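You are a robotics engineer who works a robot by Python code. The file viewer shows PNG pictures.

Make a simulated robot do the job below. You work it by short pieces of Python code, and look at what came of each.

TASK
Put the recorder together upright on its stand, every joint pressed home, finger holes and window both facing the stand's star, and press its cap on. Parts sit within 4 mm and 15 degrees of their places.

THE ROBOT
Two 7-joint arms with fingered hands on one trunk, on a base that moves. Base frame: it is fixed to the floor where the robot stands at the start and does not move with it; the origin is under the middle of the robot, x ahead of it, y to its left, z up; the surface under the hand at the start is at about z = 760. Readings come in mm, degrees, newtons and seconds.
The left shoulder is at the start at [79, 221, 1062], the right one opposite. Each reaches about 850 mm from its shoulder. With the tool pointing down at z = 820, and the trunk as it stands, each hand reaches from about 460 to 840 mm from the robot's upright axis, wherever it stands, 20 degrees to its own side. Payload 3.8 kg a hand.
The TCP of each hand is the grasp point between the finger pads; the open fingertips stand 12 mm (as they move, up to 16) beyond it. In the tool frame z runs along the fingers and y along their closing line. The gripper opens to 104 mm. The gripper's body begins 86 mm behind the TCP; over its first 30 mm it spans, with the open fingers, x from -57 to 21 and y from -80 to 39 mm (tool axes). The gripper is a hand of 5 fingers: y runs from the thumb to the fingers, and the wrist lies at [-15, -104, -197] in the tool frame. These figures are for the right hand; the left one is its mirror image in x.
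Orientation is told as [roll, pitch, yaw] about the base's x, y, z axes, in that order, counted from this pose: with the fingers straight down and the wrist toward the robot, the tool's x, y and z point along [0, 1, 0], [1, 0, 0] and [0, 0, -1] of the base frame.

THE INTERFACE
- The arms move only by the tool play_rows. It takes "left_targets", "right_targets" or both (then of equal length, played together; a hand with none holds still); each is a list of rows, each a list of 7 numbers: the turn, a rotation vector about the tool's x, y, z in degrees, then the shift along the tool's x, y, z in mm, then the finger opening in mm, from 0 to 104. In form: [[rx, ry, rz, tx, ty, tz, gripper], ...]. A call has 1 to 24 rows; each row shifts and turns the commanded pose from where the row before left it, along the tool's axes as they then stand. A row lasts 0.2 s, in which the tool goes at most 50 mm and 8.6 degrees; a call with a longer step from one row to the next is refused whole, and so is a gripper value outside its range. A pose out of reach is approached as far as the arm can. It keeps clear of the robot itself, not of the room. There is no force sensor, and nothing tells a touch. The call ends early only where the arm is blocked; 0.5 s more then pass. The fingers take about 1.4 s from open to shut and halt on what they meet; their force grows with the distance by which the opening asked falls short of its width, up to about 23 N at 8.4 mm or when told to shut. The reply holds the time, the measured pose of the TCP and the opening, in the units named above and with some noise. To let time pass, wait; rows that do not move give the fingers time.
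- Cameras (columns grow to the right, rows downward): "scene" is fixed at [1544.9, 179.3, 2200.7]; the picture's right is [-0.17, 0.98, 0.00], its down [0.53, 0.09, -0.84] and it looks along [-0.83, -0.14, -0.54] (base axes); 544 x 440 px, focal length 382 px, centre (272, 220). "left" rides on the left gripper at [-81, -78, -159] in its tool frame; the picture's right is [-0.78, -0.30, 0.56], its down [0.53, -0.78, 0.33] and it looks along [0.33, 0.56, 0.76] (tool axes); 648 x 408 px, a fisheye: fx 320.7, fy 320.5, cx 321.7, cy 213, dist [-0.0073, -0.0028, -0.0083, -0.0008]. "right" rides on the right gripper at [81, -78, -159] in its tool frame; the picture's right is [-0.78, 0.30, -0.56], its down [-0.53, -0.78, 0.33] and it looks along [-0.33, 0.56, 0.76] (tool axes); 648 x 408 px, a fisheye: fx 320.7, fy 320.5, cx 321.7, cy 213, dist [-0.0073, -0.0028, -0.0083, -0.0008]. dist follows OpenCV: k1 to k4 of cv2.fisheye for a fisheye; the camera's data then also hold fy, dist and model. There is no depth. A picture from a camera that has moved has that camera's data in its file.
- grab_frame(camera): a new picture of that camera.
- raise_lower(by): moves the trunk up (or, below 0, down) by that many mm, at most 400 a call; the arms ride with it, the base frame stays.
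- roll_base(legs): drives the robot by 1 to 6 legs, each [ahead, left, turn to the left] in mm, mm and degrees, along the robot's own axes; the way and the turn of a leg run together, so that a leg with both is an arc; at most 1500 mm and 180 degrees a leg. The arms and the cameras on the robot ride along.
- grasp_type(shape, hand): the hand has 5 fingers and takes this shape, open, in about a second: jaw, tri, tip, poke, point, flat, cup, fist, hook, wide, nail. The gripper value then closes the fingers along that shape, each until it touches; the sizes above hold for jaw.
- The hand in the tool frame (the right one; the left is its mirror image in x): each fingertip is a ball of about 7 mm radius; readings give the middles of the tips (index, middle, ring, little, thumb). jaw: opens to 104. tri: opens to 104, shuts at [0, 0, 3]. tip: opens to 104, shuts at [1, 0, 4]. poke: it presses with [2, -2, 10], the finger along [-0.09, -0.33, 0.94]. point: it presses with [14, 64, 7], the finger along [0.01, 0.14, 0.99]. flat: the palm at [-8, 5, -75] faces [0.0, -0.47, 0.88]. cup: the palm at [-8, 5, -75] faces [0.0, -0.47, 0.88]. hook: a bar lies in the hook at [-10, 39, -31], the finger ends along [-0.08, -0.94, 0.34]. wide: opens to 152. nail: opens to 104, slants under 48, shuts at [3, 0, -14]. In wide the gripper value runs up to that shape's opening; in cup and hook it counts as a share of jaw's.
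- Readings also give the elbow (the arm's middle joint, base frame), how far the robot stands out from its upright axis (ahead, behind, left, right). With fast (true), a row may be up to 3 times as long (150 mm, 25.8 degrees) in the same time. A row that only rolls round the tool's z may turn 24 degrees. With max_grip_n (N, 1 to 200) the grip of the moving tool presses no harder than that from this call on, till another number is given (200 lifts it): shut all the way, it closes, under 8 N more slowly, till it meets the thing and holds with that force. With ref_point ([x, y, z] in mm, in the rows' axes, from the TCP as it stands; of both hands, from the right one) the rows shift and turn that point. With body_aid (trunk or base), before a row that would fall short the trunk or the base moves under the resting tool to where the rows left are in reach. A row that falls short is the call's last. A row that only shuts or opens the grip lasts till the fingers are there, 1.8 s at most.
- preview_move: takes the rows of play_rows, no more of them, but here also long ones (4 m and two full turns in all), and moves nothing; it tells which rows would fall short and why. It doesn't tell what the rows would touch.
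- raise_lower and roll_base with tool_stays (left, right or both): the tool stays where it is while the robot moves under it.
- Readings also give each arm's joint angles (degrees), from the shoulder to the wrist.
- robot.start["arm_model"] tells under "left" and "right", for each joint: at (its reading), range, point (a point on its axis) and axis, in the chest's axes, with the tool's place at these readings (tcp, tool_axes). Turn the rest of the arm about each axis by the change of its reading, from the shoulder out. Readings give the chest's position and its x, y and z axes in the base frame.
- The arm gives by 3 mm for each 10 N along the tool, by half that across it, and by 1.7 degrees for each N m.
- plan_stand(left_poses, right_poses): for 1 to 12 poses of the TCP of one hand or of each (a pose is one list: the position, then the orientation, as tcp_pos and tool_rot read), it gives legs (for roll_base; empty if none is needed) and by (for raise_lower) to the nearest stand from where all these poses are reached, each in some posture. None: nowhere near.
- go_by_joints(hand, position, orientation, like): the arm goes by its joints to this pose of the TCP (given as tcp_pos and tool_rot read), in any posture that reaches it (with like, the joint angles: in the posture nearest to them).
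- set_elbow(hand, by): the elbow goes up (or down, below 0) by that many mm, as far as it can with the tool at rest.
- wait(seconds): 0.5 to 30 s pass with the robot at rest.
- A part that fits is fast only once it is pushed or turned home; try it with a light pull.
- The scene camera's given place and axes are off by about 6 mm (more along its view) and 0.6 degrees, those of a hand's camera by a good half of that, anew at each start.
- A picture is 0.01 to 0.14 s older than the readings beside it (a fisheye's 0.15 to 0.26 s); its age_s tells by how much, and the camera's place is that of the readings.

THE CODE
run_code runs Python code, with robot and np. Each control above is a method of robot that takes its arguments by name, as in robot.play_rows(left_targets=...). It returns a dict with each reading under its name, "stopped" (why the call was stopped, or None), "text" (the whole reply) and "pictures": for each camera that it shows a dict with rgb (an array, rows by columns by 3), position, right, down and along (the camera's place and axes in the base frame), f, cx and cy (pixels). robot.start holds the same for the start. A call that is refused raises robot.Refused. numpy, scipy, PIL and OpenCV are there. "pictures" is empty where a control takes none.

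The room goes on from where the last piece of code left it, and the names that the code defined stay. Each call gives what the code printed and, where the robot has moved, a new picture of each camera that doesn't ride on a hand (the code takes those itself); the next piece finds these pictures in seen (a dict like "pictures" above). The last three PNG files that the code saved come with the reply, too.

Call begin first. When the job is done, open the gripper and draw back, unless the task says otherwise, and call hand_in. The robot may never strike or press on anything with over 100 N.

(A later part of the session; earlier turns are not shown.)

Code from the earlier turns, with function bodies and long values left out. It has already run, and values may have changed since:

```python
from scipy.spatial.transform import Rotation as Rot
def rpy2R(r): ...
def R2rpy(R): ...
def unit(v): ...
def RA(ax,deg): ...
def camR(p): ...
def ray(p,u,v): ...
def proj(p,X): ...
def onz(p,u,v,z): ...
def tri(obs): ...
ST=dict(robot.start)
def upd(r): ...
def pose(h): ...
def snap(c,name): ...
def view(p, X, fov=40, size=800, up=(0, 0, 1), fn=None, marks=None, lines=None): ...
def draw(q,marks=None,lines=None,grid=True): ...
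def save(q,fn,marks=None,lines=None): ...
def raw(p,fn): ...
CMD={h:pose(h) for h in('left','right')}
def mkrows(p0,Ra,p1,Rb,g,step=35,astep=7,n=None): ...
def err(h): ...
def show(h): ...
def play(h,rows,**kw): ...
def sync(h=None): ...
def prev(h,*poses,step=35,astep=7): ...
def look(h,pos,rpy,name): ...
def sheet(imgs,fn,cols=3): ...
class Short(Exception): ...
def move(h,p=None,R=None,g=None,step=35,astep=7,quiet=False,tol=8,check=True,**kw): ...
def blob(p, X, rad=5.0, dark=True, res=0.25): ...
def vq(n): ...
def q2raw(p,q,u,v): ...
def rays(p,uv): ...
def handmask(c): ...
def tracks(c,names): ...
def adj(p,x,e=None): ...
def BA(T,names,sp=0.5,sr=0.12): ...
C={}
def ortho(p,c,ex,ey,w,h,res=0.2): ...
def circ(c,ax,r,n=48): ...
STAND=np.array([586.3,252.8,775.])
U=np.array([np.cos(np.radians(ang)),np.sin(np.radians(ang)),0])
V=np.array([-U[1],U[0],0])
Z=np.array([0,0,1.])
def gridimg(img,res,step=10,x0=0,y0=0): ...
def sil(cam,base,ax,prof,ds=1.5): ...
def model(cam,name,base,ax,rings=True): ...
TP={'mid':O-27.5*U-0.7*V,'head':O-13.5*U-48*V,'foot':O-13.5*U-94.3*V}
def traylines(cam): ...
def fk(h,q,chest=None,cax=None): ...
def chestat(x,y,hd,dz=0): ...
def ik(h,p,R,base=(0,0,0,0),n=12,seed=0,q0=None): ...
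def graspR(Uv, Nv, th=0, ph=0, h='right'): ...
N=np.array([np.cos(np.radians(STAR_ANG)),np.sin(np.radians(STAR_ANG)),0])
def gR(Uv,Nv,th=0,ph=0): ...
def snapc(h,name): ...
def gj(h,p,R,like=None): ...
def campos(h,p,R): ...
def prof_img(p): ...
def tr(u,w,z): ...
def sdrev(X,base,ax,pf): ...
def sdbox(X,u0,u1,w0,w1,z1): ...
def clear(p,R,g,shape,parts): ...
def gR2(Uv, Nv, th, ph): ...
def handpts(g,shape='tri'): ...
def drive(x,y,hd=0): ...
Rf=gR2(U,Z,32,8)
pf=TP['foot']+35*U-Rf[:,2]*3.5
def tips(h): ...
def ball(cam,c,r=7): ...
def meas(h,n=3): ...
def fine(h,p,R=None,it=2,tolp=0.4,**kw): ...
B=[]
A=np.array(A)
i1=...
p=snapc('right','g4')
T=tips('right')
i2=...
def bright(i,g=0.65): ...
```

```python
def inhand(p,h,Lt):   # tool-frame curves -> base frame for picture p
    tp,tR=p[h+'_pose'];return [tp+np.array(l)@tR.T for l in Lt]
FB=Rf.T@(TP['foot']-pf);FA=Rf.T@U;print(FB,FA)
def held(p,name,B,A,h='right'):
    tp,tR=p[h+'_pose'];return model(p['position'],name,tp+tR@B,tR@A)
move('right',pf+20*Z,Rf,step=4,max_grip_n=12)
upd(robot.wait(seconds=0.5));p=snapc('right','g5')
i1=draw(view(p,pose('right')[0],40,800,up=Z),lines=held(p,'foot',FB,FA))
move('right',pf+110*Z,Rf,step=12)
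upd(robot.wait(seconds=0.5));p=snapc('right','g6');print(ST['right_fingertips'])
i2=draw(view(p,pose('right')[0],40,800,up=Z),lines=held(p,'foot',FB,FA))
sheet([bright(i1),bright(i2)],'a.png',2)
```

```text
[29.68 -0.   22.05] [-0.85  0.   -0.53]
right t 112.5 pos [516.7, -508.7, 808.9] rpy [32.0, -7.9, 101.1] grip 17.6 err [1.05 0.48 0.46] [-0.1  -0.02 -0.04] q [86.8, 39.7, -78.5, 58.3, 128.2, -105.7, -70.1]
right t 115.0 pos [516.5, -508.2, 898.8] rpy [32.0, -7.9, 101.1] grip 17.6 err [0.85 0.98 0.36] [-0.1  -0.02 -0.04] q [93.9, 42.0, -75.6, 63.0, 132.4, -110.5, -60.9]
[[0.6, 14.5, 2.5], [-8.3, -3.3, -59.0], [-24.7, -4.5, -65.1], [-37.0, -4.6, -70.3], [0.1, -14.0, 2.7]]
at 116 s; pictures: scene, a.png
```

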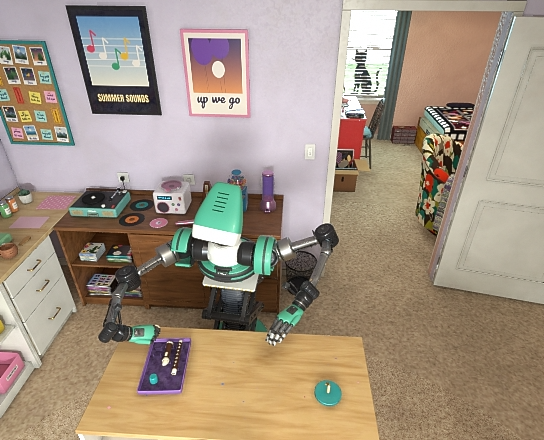

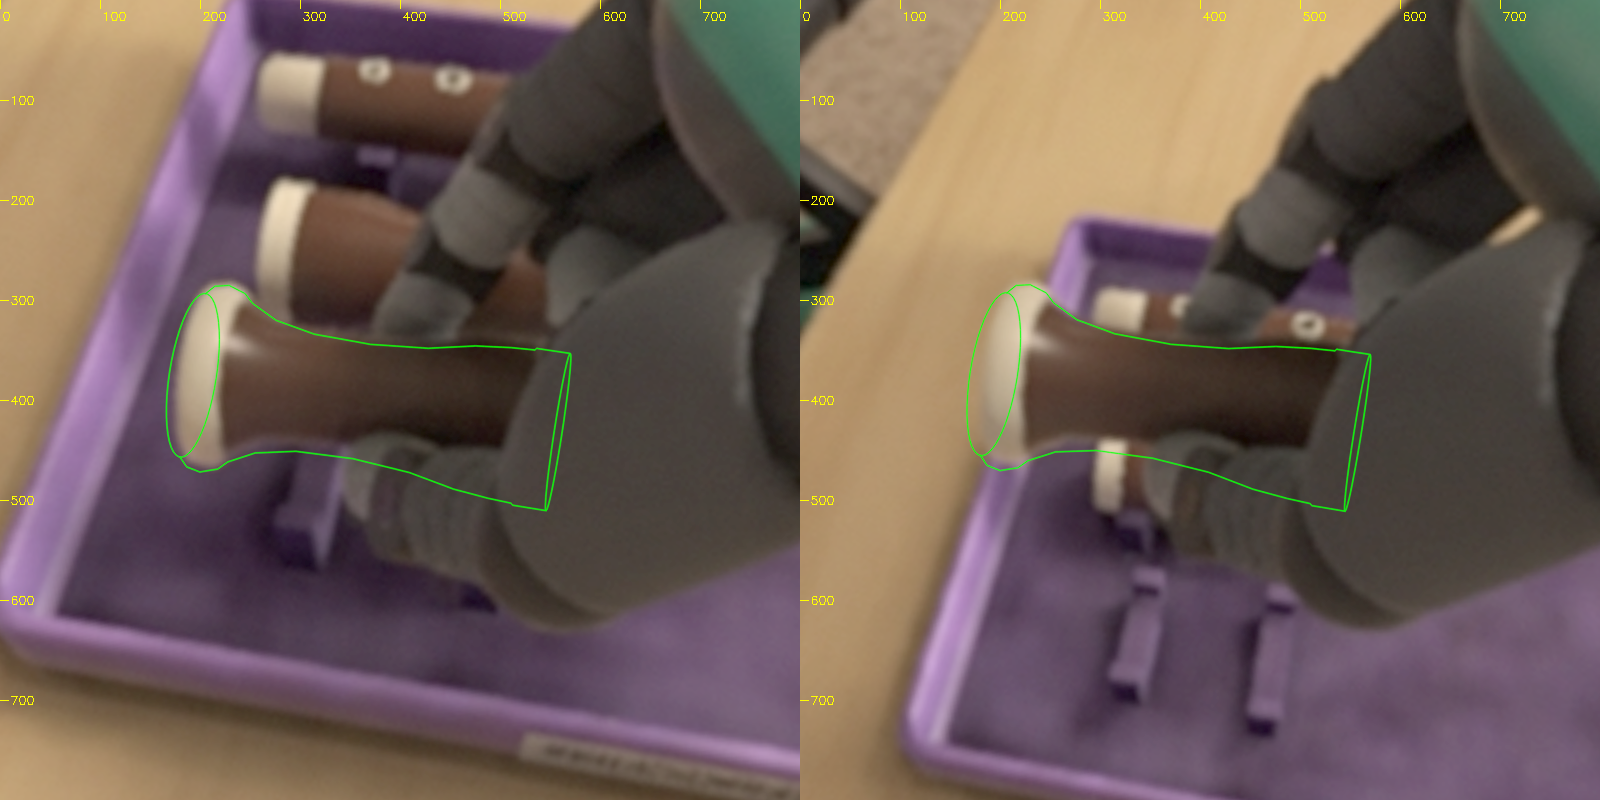

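```python
Rp=gR2(Z,N,32,8);print(R2rpy(Rp))
move('right',[540,-440,960],Rf,step=20)
Rm=Rf@Rot.from_rotvec(0.5*Rot.from_matrix(Rf.T@Rp).as_rotvec()).as_matrix()
move('right',[580,-330,970],Rm,step=20,astep=5)
move('right',[600,-230,950],Rp,step=20,astep=5)
upd(robot.wait(seconds=0.5));p=snapc('right','g7')
save(view(p,pose('right')[0],50,800,up=Z),'a.png',lines=held(p,'foot',FB,FA))
print(ST['right_elbow'],ST['left_elbow'])
```

```text
[-58.    0.  103.1]
right t 117.1 pos [540.8, -440.6, 959.4] rpy [32.1, -7.9, 101.6] grip 18.2 err [ 0.8 -0.6 -0.6] [-0.12  0.08  0.47] q [101.2, 30.0, -75.2, 54.3, 134.9, -111.8, -53.7]
right t 119.5 pos [580.6, -329.1, 970.2] rpy [-13.2, -4.5, 103.9] grip 18.2 err [0.6 0.9 0.2] [ 0.11 -0.02  0.11] q [102.5, 37.4, -72.4, 87.6, 114.9, -72.4, -58.6]
right t 121.8 pos [598.7, -227.9, 950.7] rpy [-57.8, 0.0, 103.4] grip 18.2 err [-1.3  2.1  0.7] [-0.05  0.19  0.3 ] q [95.7, 37.5, -80.4, 112.5, 56.2, -36.8, -36.7]
[352.0, -669.9, 1029.2] [69.2, 189.8, 1186.4]
at 122 s; pictures: scene, a.png
```

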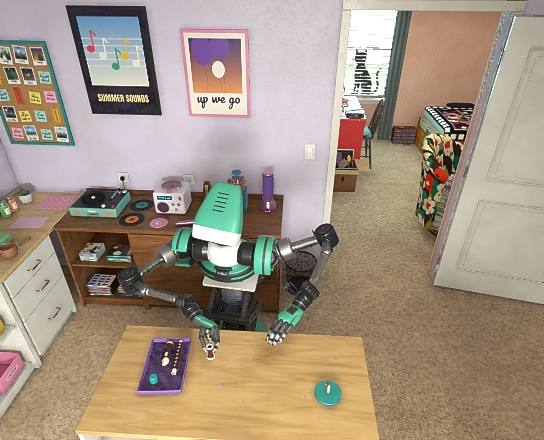

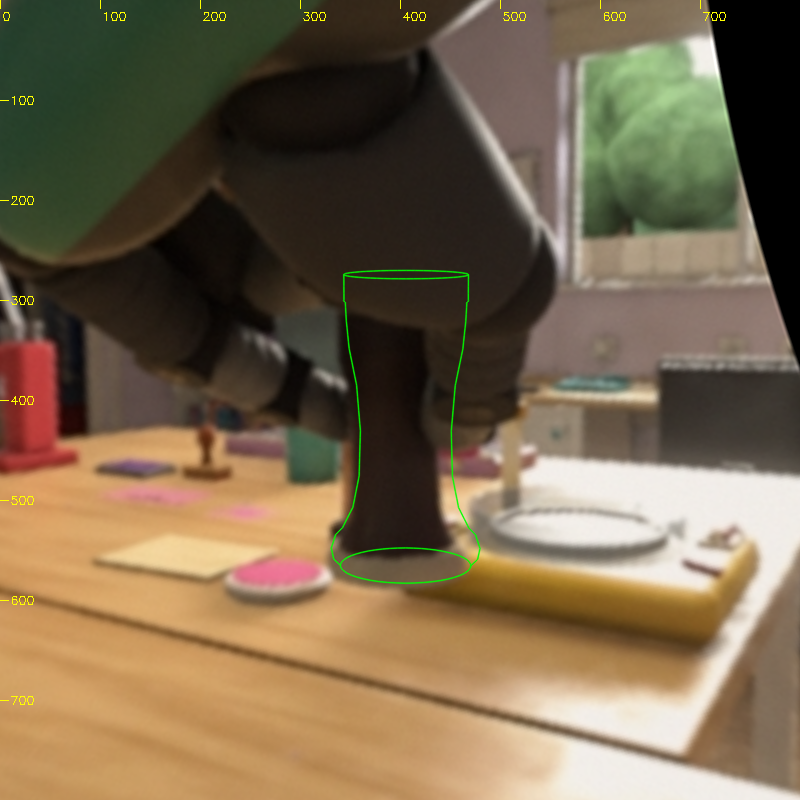

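```python
drive(-22,140)
show('right');show('left')
move('left',[610,480,880],rpy2R([0,-45,-40]),step=25)
move('right',STAND+[0,0,42+40]-Rp@FB,Rp,step=15)
upd(robot.wait(seconds=0.5))
def peglines(cam): return [circ(STAND,Z,54),circ(STAND,Z,5),circ(STAND+38*Z,Z,5),circ(STAND+42*Z,Z,3)]+sil(cam,STAND,Z,[(0,5),(38,5),(42,3)])[0]
def both(name,X,fov=(40,28),extra=None,size=900,g=0.7):
    ims=[]
    for h,f in zip(('right','left'),fov):
        p=snapc(h,name+h[0]);q=view(p,X,f,size,up=Z);q['rgb']=bright(q['rgb'],g);Q[name+h[0]]=q
        ims.append(draw(q,lines=extra(p) if extra else None))
    sheet(ims,'a.png',2)
Q={}
both('f1',STAND+75*Z,(50,32),lambda p:peglines(p['position'])+held(p,'foot',FB,FA))
print(C['f1r']['position'],C['f1l']['position'])
```

```text
base [-17.5, 132.9, -0.3]  None
right t 126.2 pos [553.6, 202.0, 949.1] rpy [-57.8, 0.0, 103.5] grip 17.1 err [0. 0. 0.] [0. 0. 0.] q [95.7, 37.5, -80.3, 112.5, 56.4, -36.8, -36.9]
left t 126.2 pos [500.9, 464.8, 1019.8] rpy [0.0, -29.9, -30.3] grip 103.6 err [0. 0. 0.] [0. 0. 0.] q [42.2, 118.5, -29.7, 119.2, -17.0, 20.6, 124.7]
left t 128.4 pos [608.9, 478.8, 880.2] rpy [-0.2, -44.9, -40.1] grip 103.6 err [-1.1 -1.2  0.2] [-0.04  0.17 -0.24] q [43.8, 73.5, -36.3, 85.5, -18.8, 34.5, 90.6]
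right t 130.0 pos [582.3, 252.4, 893.8] rpy [-58.2, 0.2, 103.0] grip 17.0 err [-1.11  0.27 -0.05] [-0.15 -0.24 -0.1 ] q [89.8, 26.2, -82.5, 100.2, 46.6, -33.3, -35.0]
[432.25 141.08 910.2 ] [430.73 524.32 934.85]
at 131 s; pictures: scene, a.png
```

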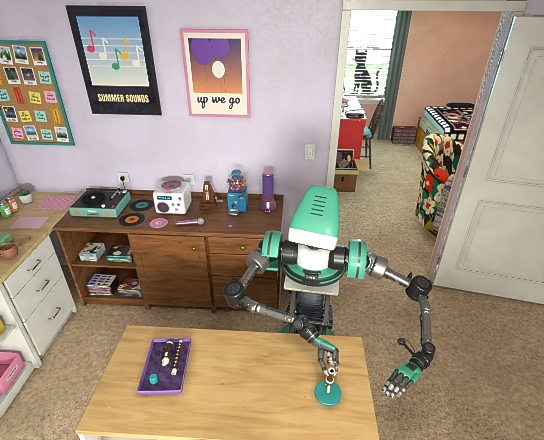

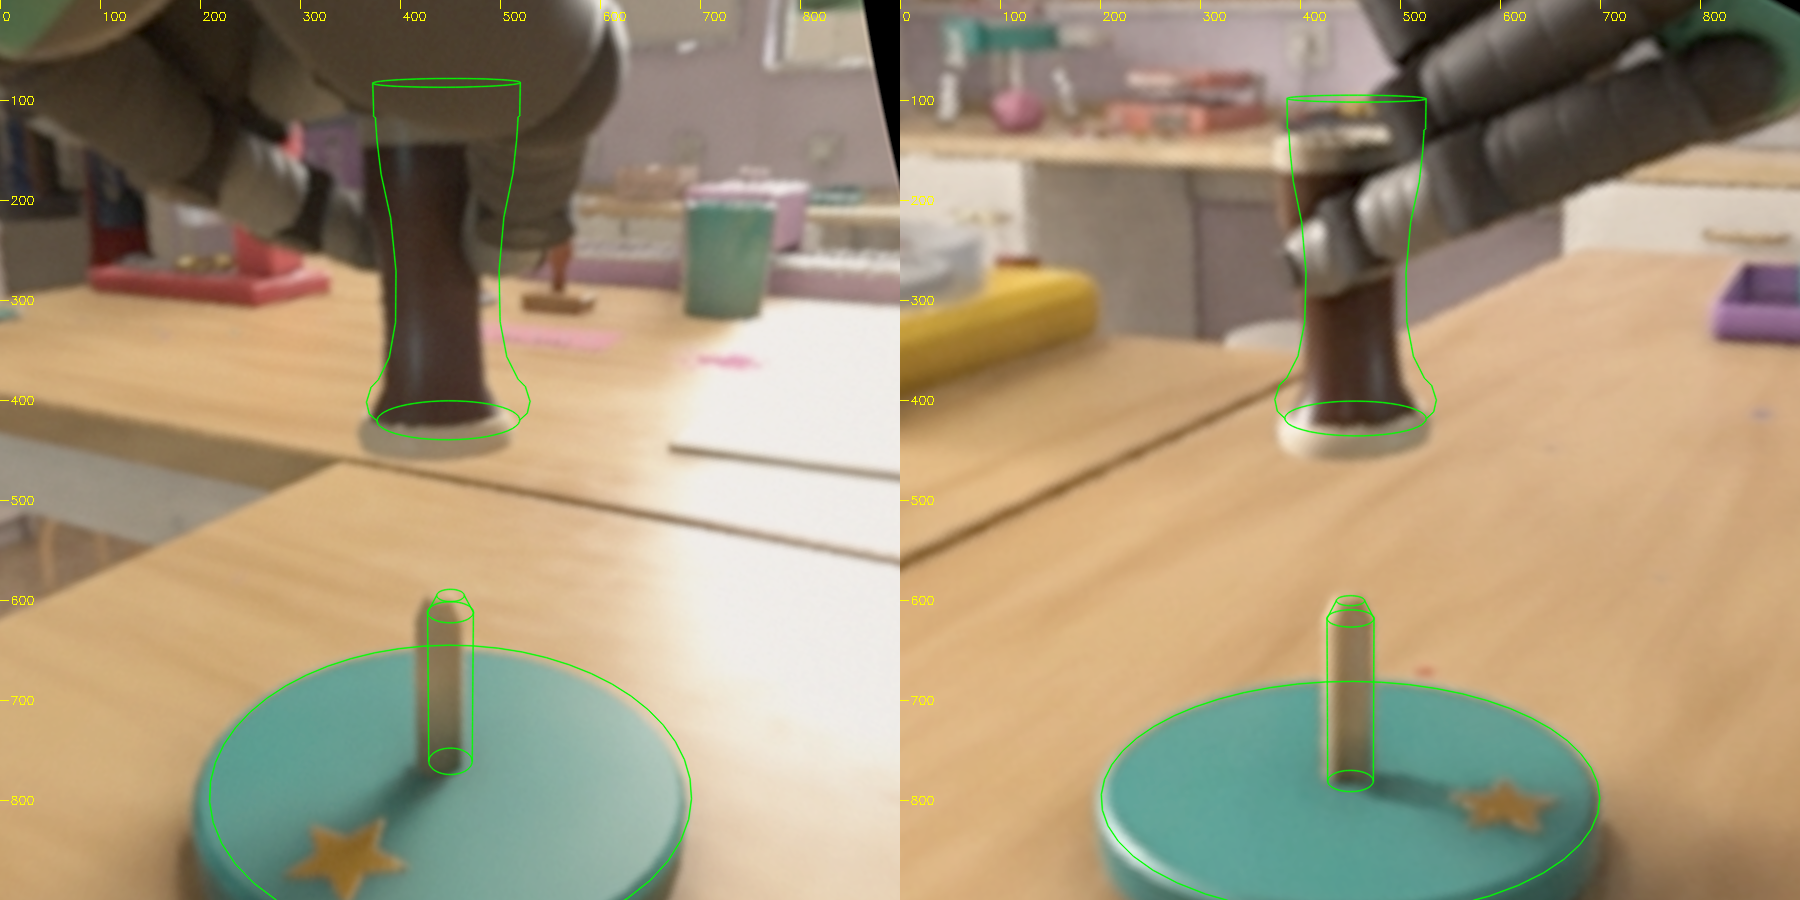

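```python
def t2(name,r,l): return tri([(Q[name+'r'],*r),(Q[name+'l'],l[0]-Q[name+'r']['rgb'].shape[1],l[1])])
print(t2('f1',(435,437),(1354,440)),t2('f1',(439,600),(1348,599)))
move('right',CMD['right'][0]-24*Z,step=8,max_grip_n=16)
upd(robot.wait(seconds=0.5))
both('f2',STAND+60*Z,(40,25))
```

```text
(array([584.1 , 255.01, 852.94]), [array([-0.,  0.]), array([-0., -0.])]) (array([585.23, 254.47, 816.91]), [array([ 1.9, -5. ]), array([2.5, 4.9])])
right t 131.6 pos [582.9, 251.8, 871.4] rpy [-58.2, 0.2, 103.0] grip 17.1 err [-0.51 -0.33  1.55] [-0.15 -0.24 -0.1 ] q [87.0, 26.0, -83.0, 99.4, 43.4, -31.6, -34.6]
at 132 s; pictures: scene, a.png
```

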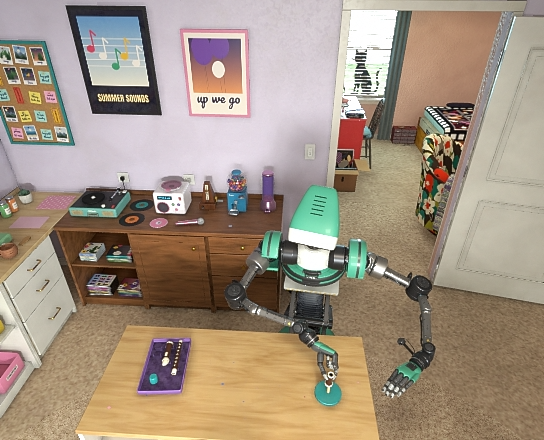

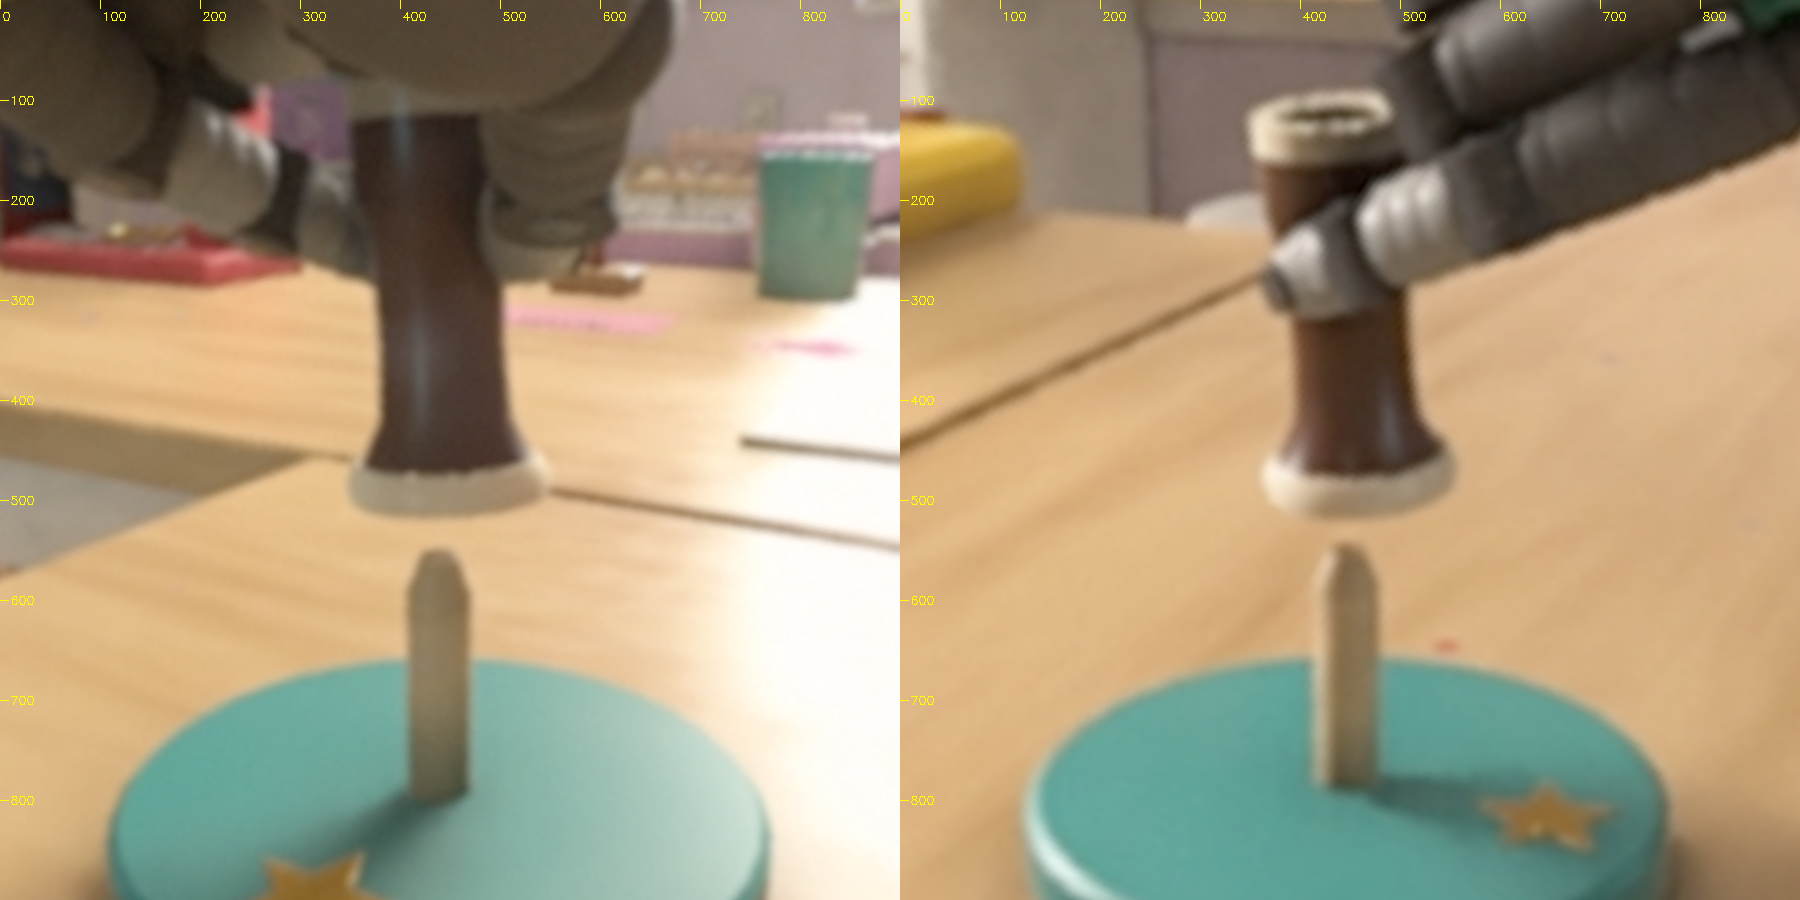

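```python
def align(bot,top,tgt,gap,h='right',rot=True,step=5,spin=0):
    # bot, top: measured points on the held part's axis; tgt: measured point to centre over
    a=unit(top-bot);print('tilt',np.degrees(np.arccos(a[2])),a,'offset',bot-tgt)
    Rc=Rot.from_rotvec(np.cross(a,Z)).as_matrix() if rot else np.eye(3)
    Rc=RA(Z,spin)@Rc
    p0,Ra=CMD[h];new=np.array([tgt[0],tgt[1],bot[2] if gap is None else tgt[2]+gap])
    move(h,new+Rc@(p0-bot),Rc@Ra,step=step,astep=2);upd(robot.wait(seconds=0.5))
bot,e1=t2('f2',(448,484),(1359,477));top,e2=t2('f2',(432,125),(1330,128));tg,e3=t2('f2',(438,556),(1347,551));print(bot,top,tg,e1,e2,e3)
align(bot,top,tg,9)
both('f3',STAND+60*Z,(40,25))
```

```text
[584.93 252.07 830.11] [587.49 256.8  886.21] [585.65 254.46 817.59] [array([ 0.6, -1.8]), array([0.6, 1.7])] [array([ 1.3, -8.6]), array([0.2, 8.4])] [array([ 1.4, -3.7]), array([1.4, 3.7])]
tilt 5.478576753250894 [0.05 0.08 1.  ] offset [-0.72 -2.39 12.52]
right t 133.2 pos [582.7, 251.3, 868.3] rpy [-61.6, -4.0, 103.0] grip 17.4 err [0.37 0.11 2.21] [-0.1   0.01 -0.23] q [81.3, 27.5, -80.2, 100.7, 35.5, -27.2, -31.6]
at 134 s; pictures: scene, a.png
```

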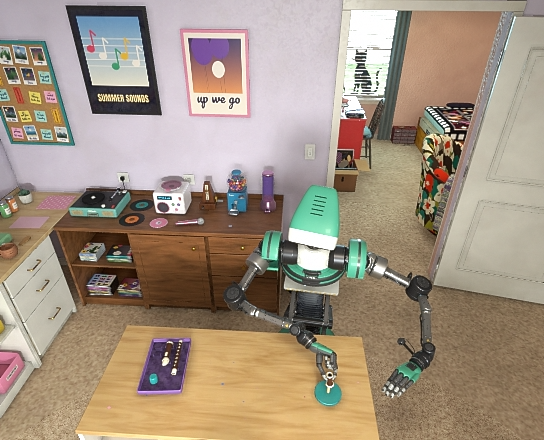

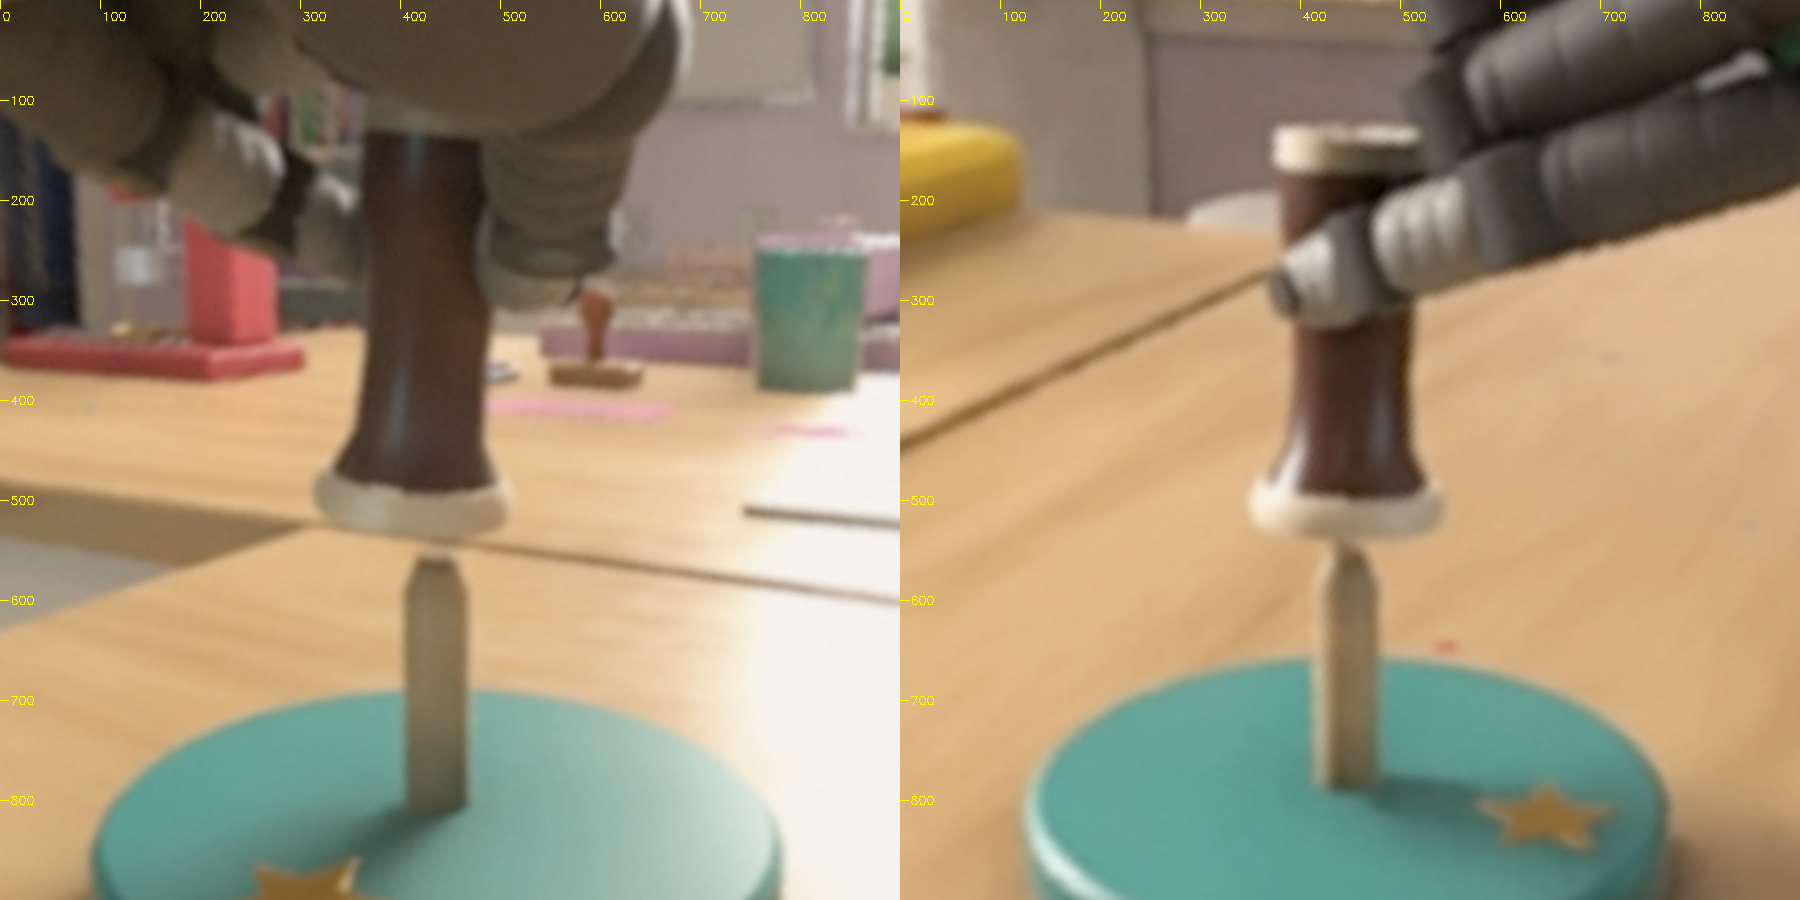

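```python
ims=[]
for i in range(6):
    upd(robot.wait(seconds=0.7));p=snapc('right','tmp');q=view(p,STAND+60*Z,36,600,up=Z);q['rgb']=bright(q['rgb'],.7);ims.append(draw(q))
    print(ST['right_grip_width'],ST['right_fingertips'][0],ST['right_fingertips'][4])
sheet(ims,'a.png',3)
```

```text
17.4 [-0.6, 13.7, 2.6] [1.3, -13.9, 3.1]
17.3 [-0.1, 14.2, 2.6] [0.9, -14.3, 1.7]
17.3 [-0.1, 14.2, 2.6] [0.9, -14.3, 1.7]
17.3 [-0.1, 14.2, 2.6] [0.9, -14.3, 1.7]
17.3 [-0.1, 14.2, 2.6] [0.9, -14.3, 1.7]
17.3 [-0.1, 14.2, 2.6] [0.9, -14.3, 1.7]
at 138 s; pictures: scene, a.png
```

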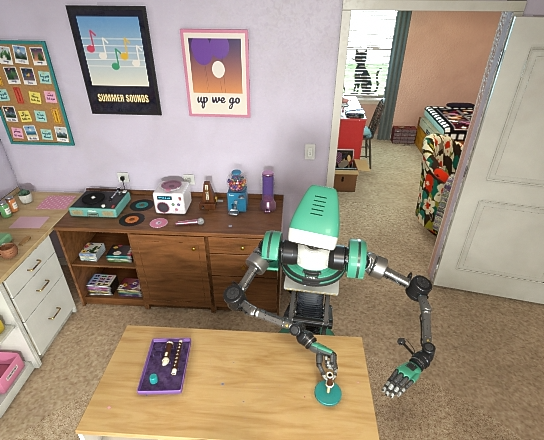

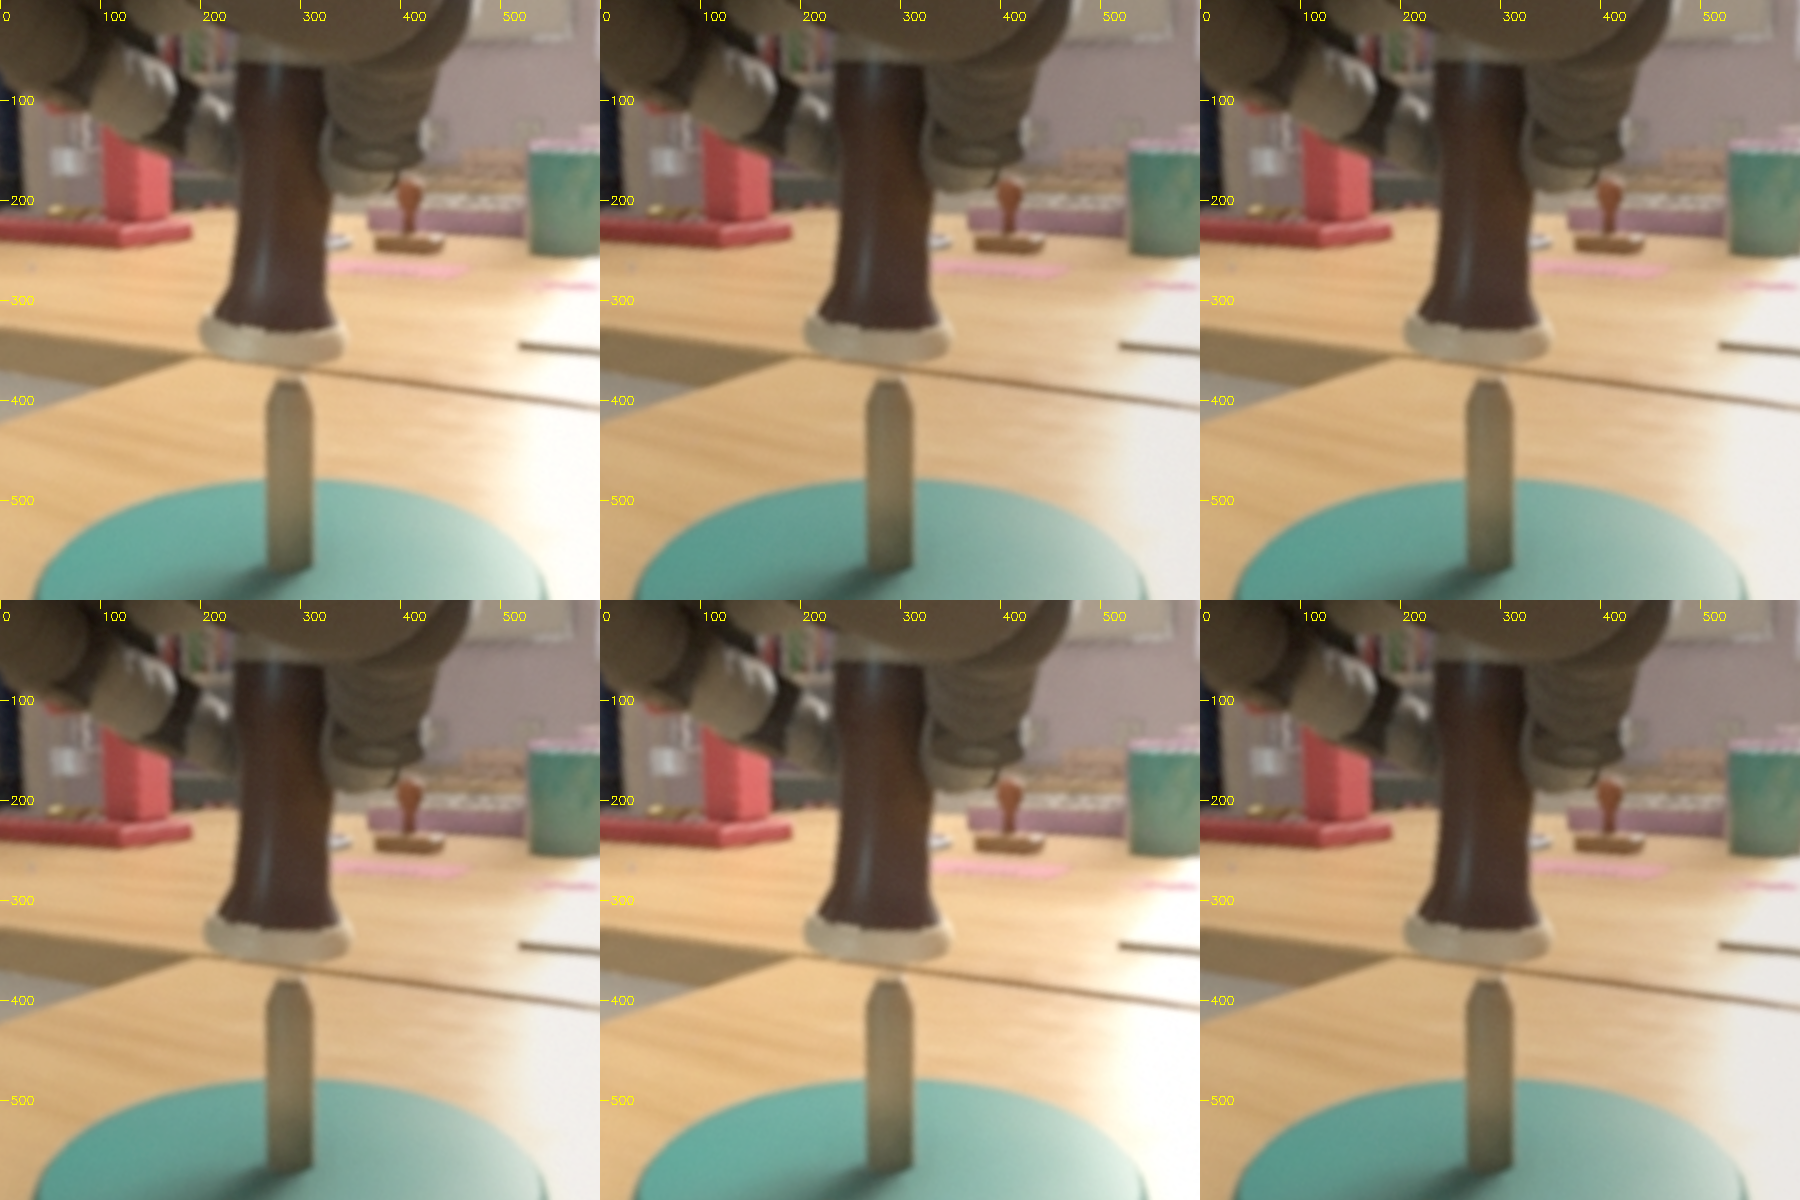

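```python
both('f4',STAND+60*Z,(40,25))
```

```text
at 138 s; pictures: a.png
```

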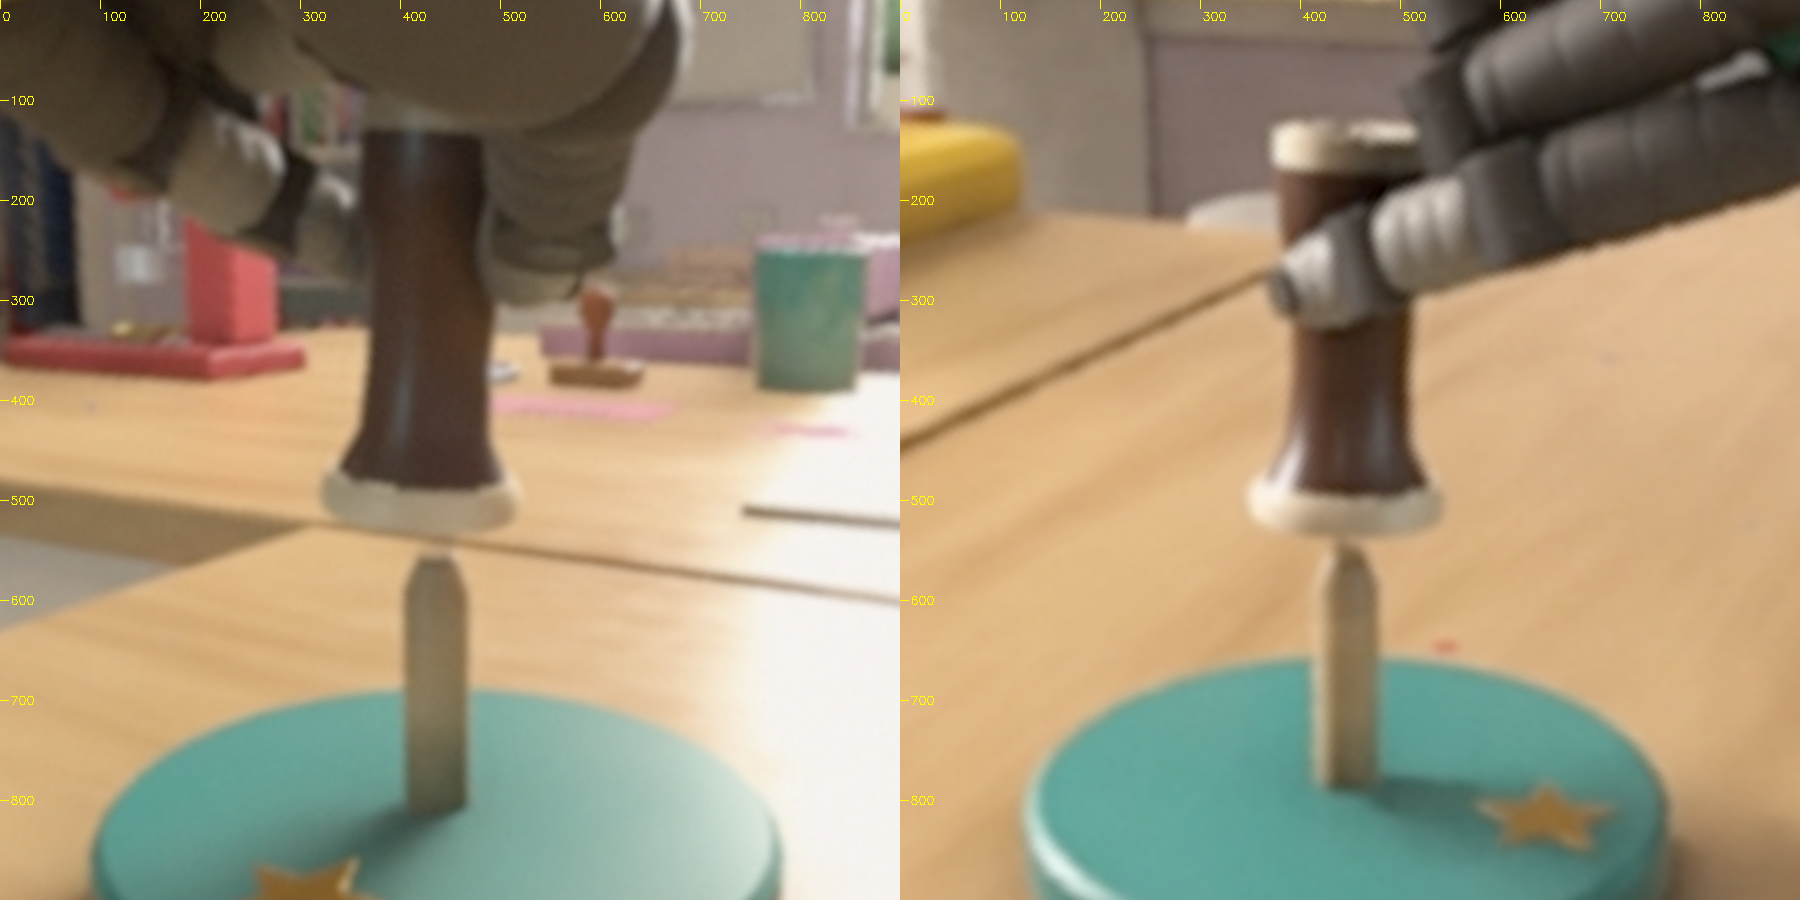

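```python
bot,e1=t2('f4',(421,500),(1346,504));top,e2=t2('f4',(440,135),(1353,140));tg,e3=t2('f4',(436,556),(1347,551));print(bot,top,tg,e1,e2,e3)
align(bot,top,tg,5)
both('f5',STAND+55*Z,(40,25))
```

```text
[584.51 257.08 827.04] [585.31 253.73 884.26] [585.56 254.88 818.02] [array([ 0.7, -1.8]), array([0.5, 1.9])] [array([ 1.1, -7.8]), array([-0.5,  7.5])] [array([ 0.8, -2.1]), array([0.6, 2.1])]
tilt 3.440459110380649 [ 0.01 -0.06  1.  ] offset [-1.06  2.2   9.02]
right t 138.6 pos [582.9, 251.3, 863.2] rpy [-61.5, -0.7, 102.9] grip 16.7 err [0.07 0.03 0.89] [ 0.01  0.16 -0.33] q [82.9, 26.8, -81.6, 100.2, 36.3, -29.3, -33.0]
at 139 s; pictures: scene, a.png
```

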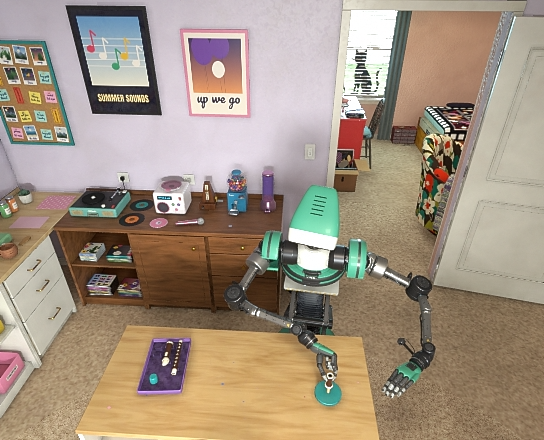

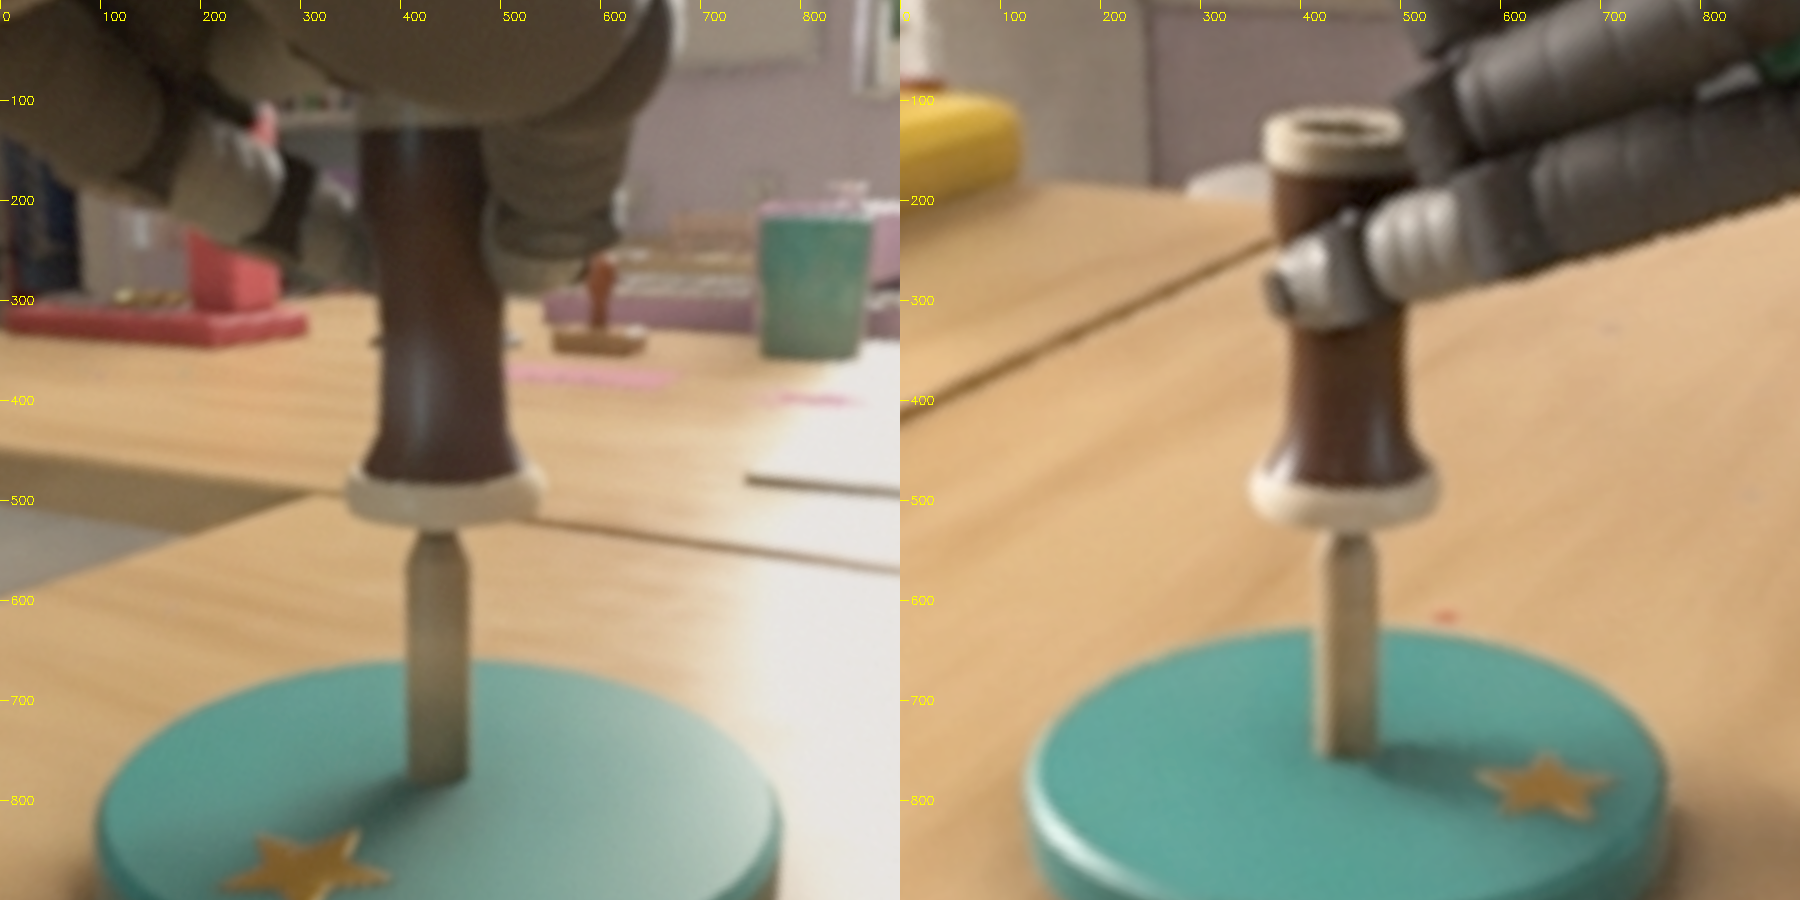

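```python
move('right',CMD['right'][0]+[0,0.6,-16],step=2.5)
upd(robot.wait(seconds=0.5));show('right')
both('f6',STAND+45*Z,(40,25))
print(C['f6r']['position'])
```

```text
right t 140.8 pos [583.5, 251.7, 846.3] rpy [-61.4, -0.8, 102.9] grip 16.7 err [ 0.67 -0.17 -0.01] [ 0.08  0.28 -0.33] q [80.8, 26.3, -81.7, 99.2, 34.0, -28.2, -32.7]
right t 141.3 pos [583.5, 251.7, 846.4] rpy [-61.4, -0.8, 102.9] grip 16.7 err [ 0.67 -0.17  0.09] [ 0.08  0.28 -0.33] q [80.8, 26.3, -81.7, 99.2, 34.0, -28.2, -32.7]
[431.84 141.01 853.49]
at 141 s; pictures: scene, a.png
```

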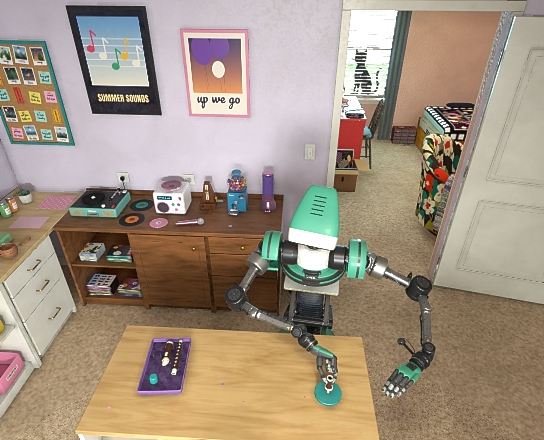

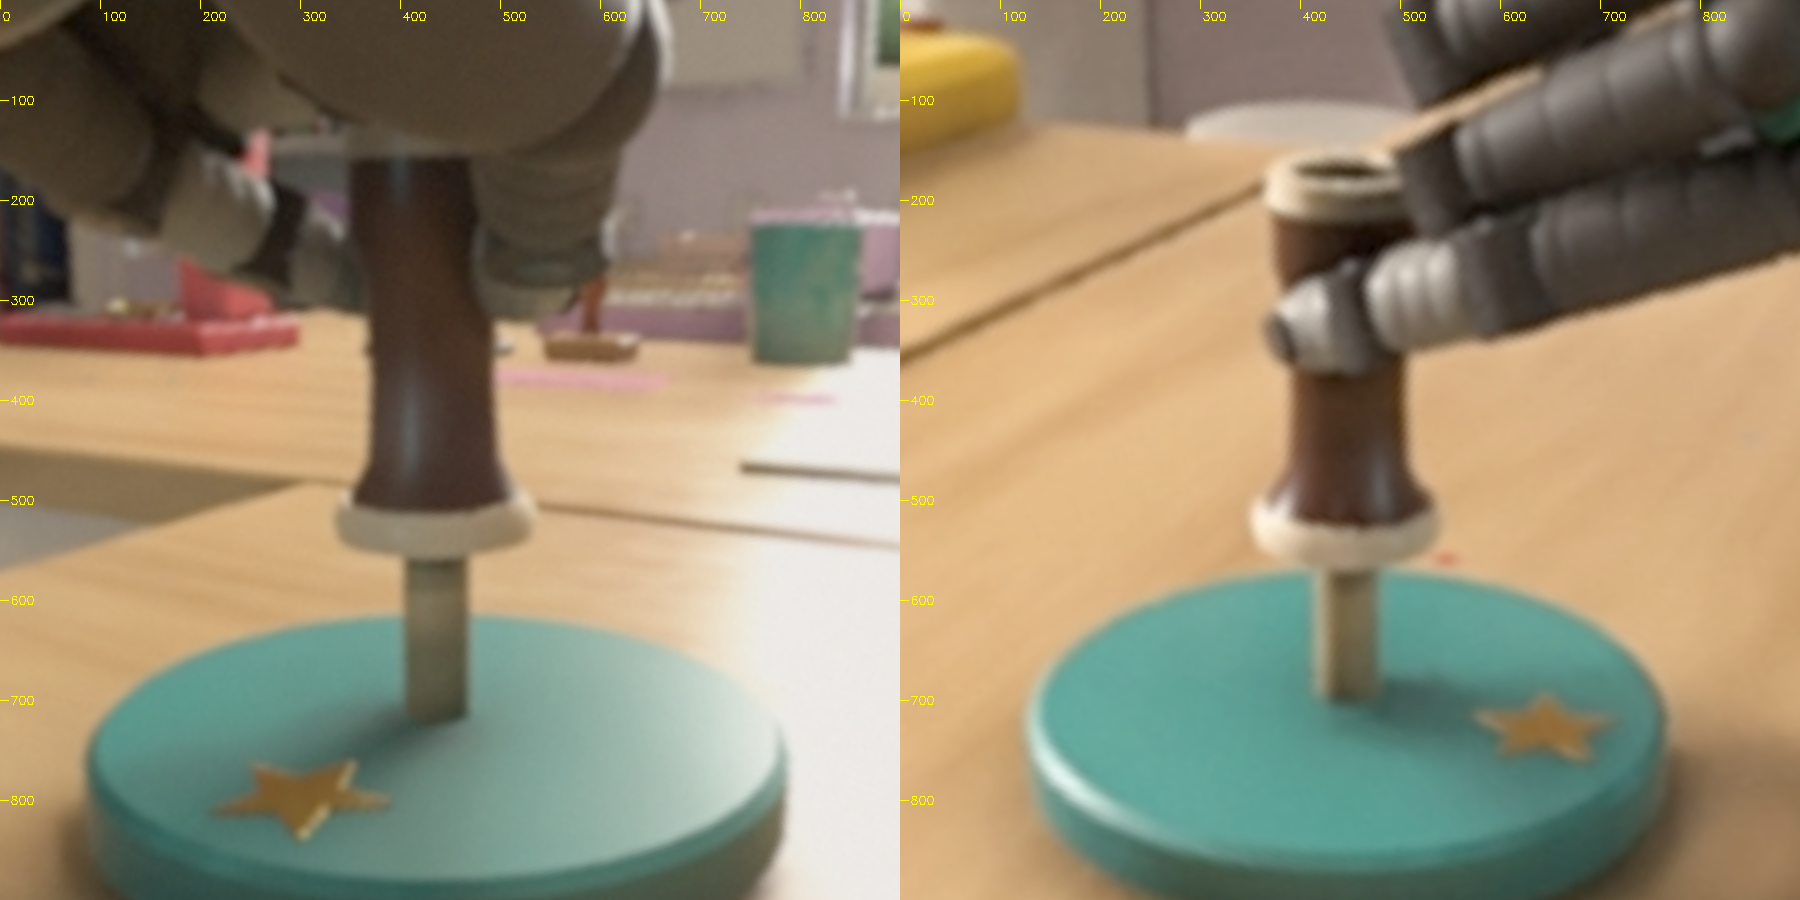

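```python
move('right',CMD['right'][0]+[0,-0.3,-12],step=2.5)
move('right',CMD['right'][0]+[0,0,-12],step=2.5)
upd(robot.wait(seconds=0.5));show('right')
both('f7',STAND+30*Z,(40,25),lambda p:model(p['position'],'foot',STAND,Z))
```

```text
right t 142.6 pos [582.9, 250.9, 835.6] rpy [-61.4, -0.8, 102.9] grip 16.5 err [ 0.07 -0.67  1.29] [ 0.08  0.28 -0.33] q [79.5, 26.1, -81.9, 98.4, 32.6, -27.3, -32.7]
right t 143.9 pos [583.4, 251.9, 823.8] rpy [-61.4, -0.8, 102.9] grip 16.5 err [0.57 0.33 1.49] [ 0.08  0.28 -0.33] q [78.1, 25.8, -82.0, 97.4, 31.3, -26.3, -32.7]
right t 144.4 pos [583.4, 251.9, 823.8] rpy [-61.4, -0.8, 102.9] grip 16.5 err [0.57 0.33 1.49] [ 0.08  0.28 -0.33] q [78.1, 25.8, -82.0, 97.4, 31.3, -26.3, -32.7]
at 144 s; pictures: scene, a.png
```

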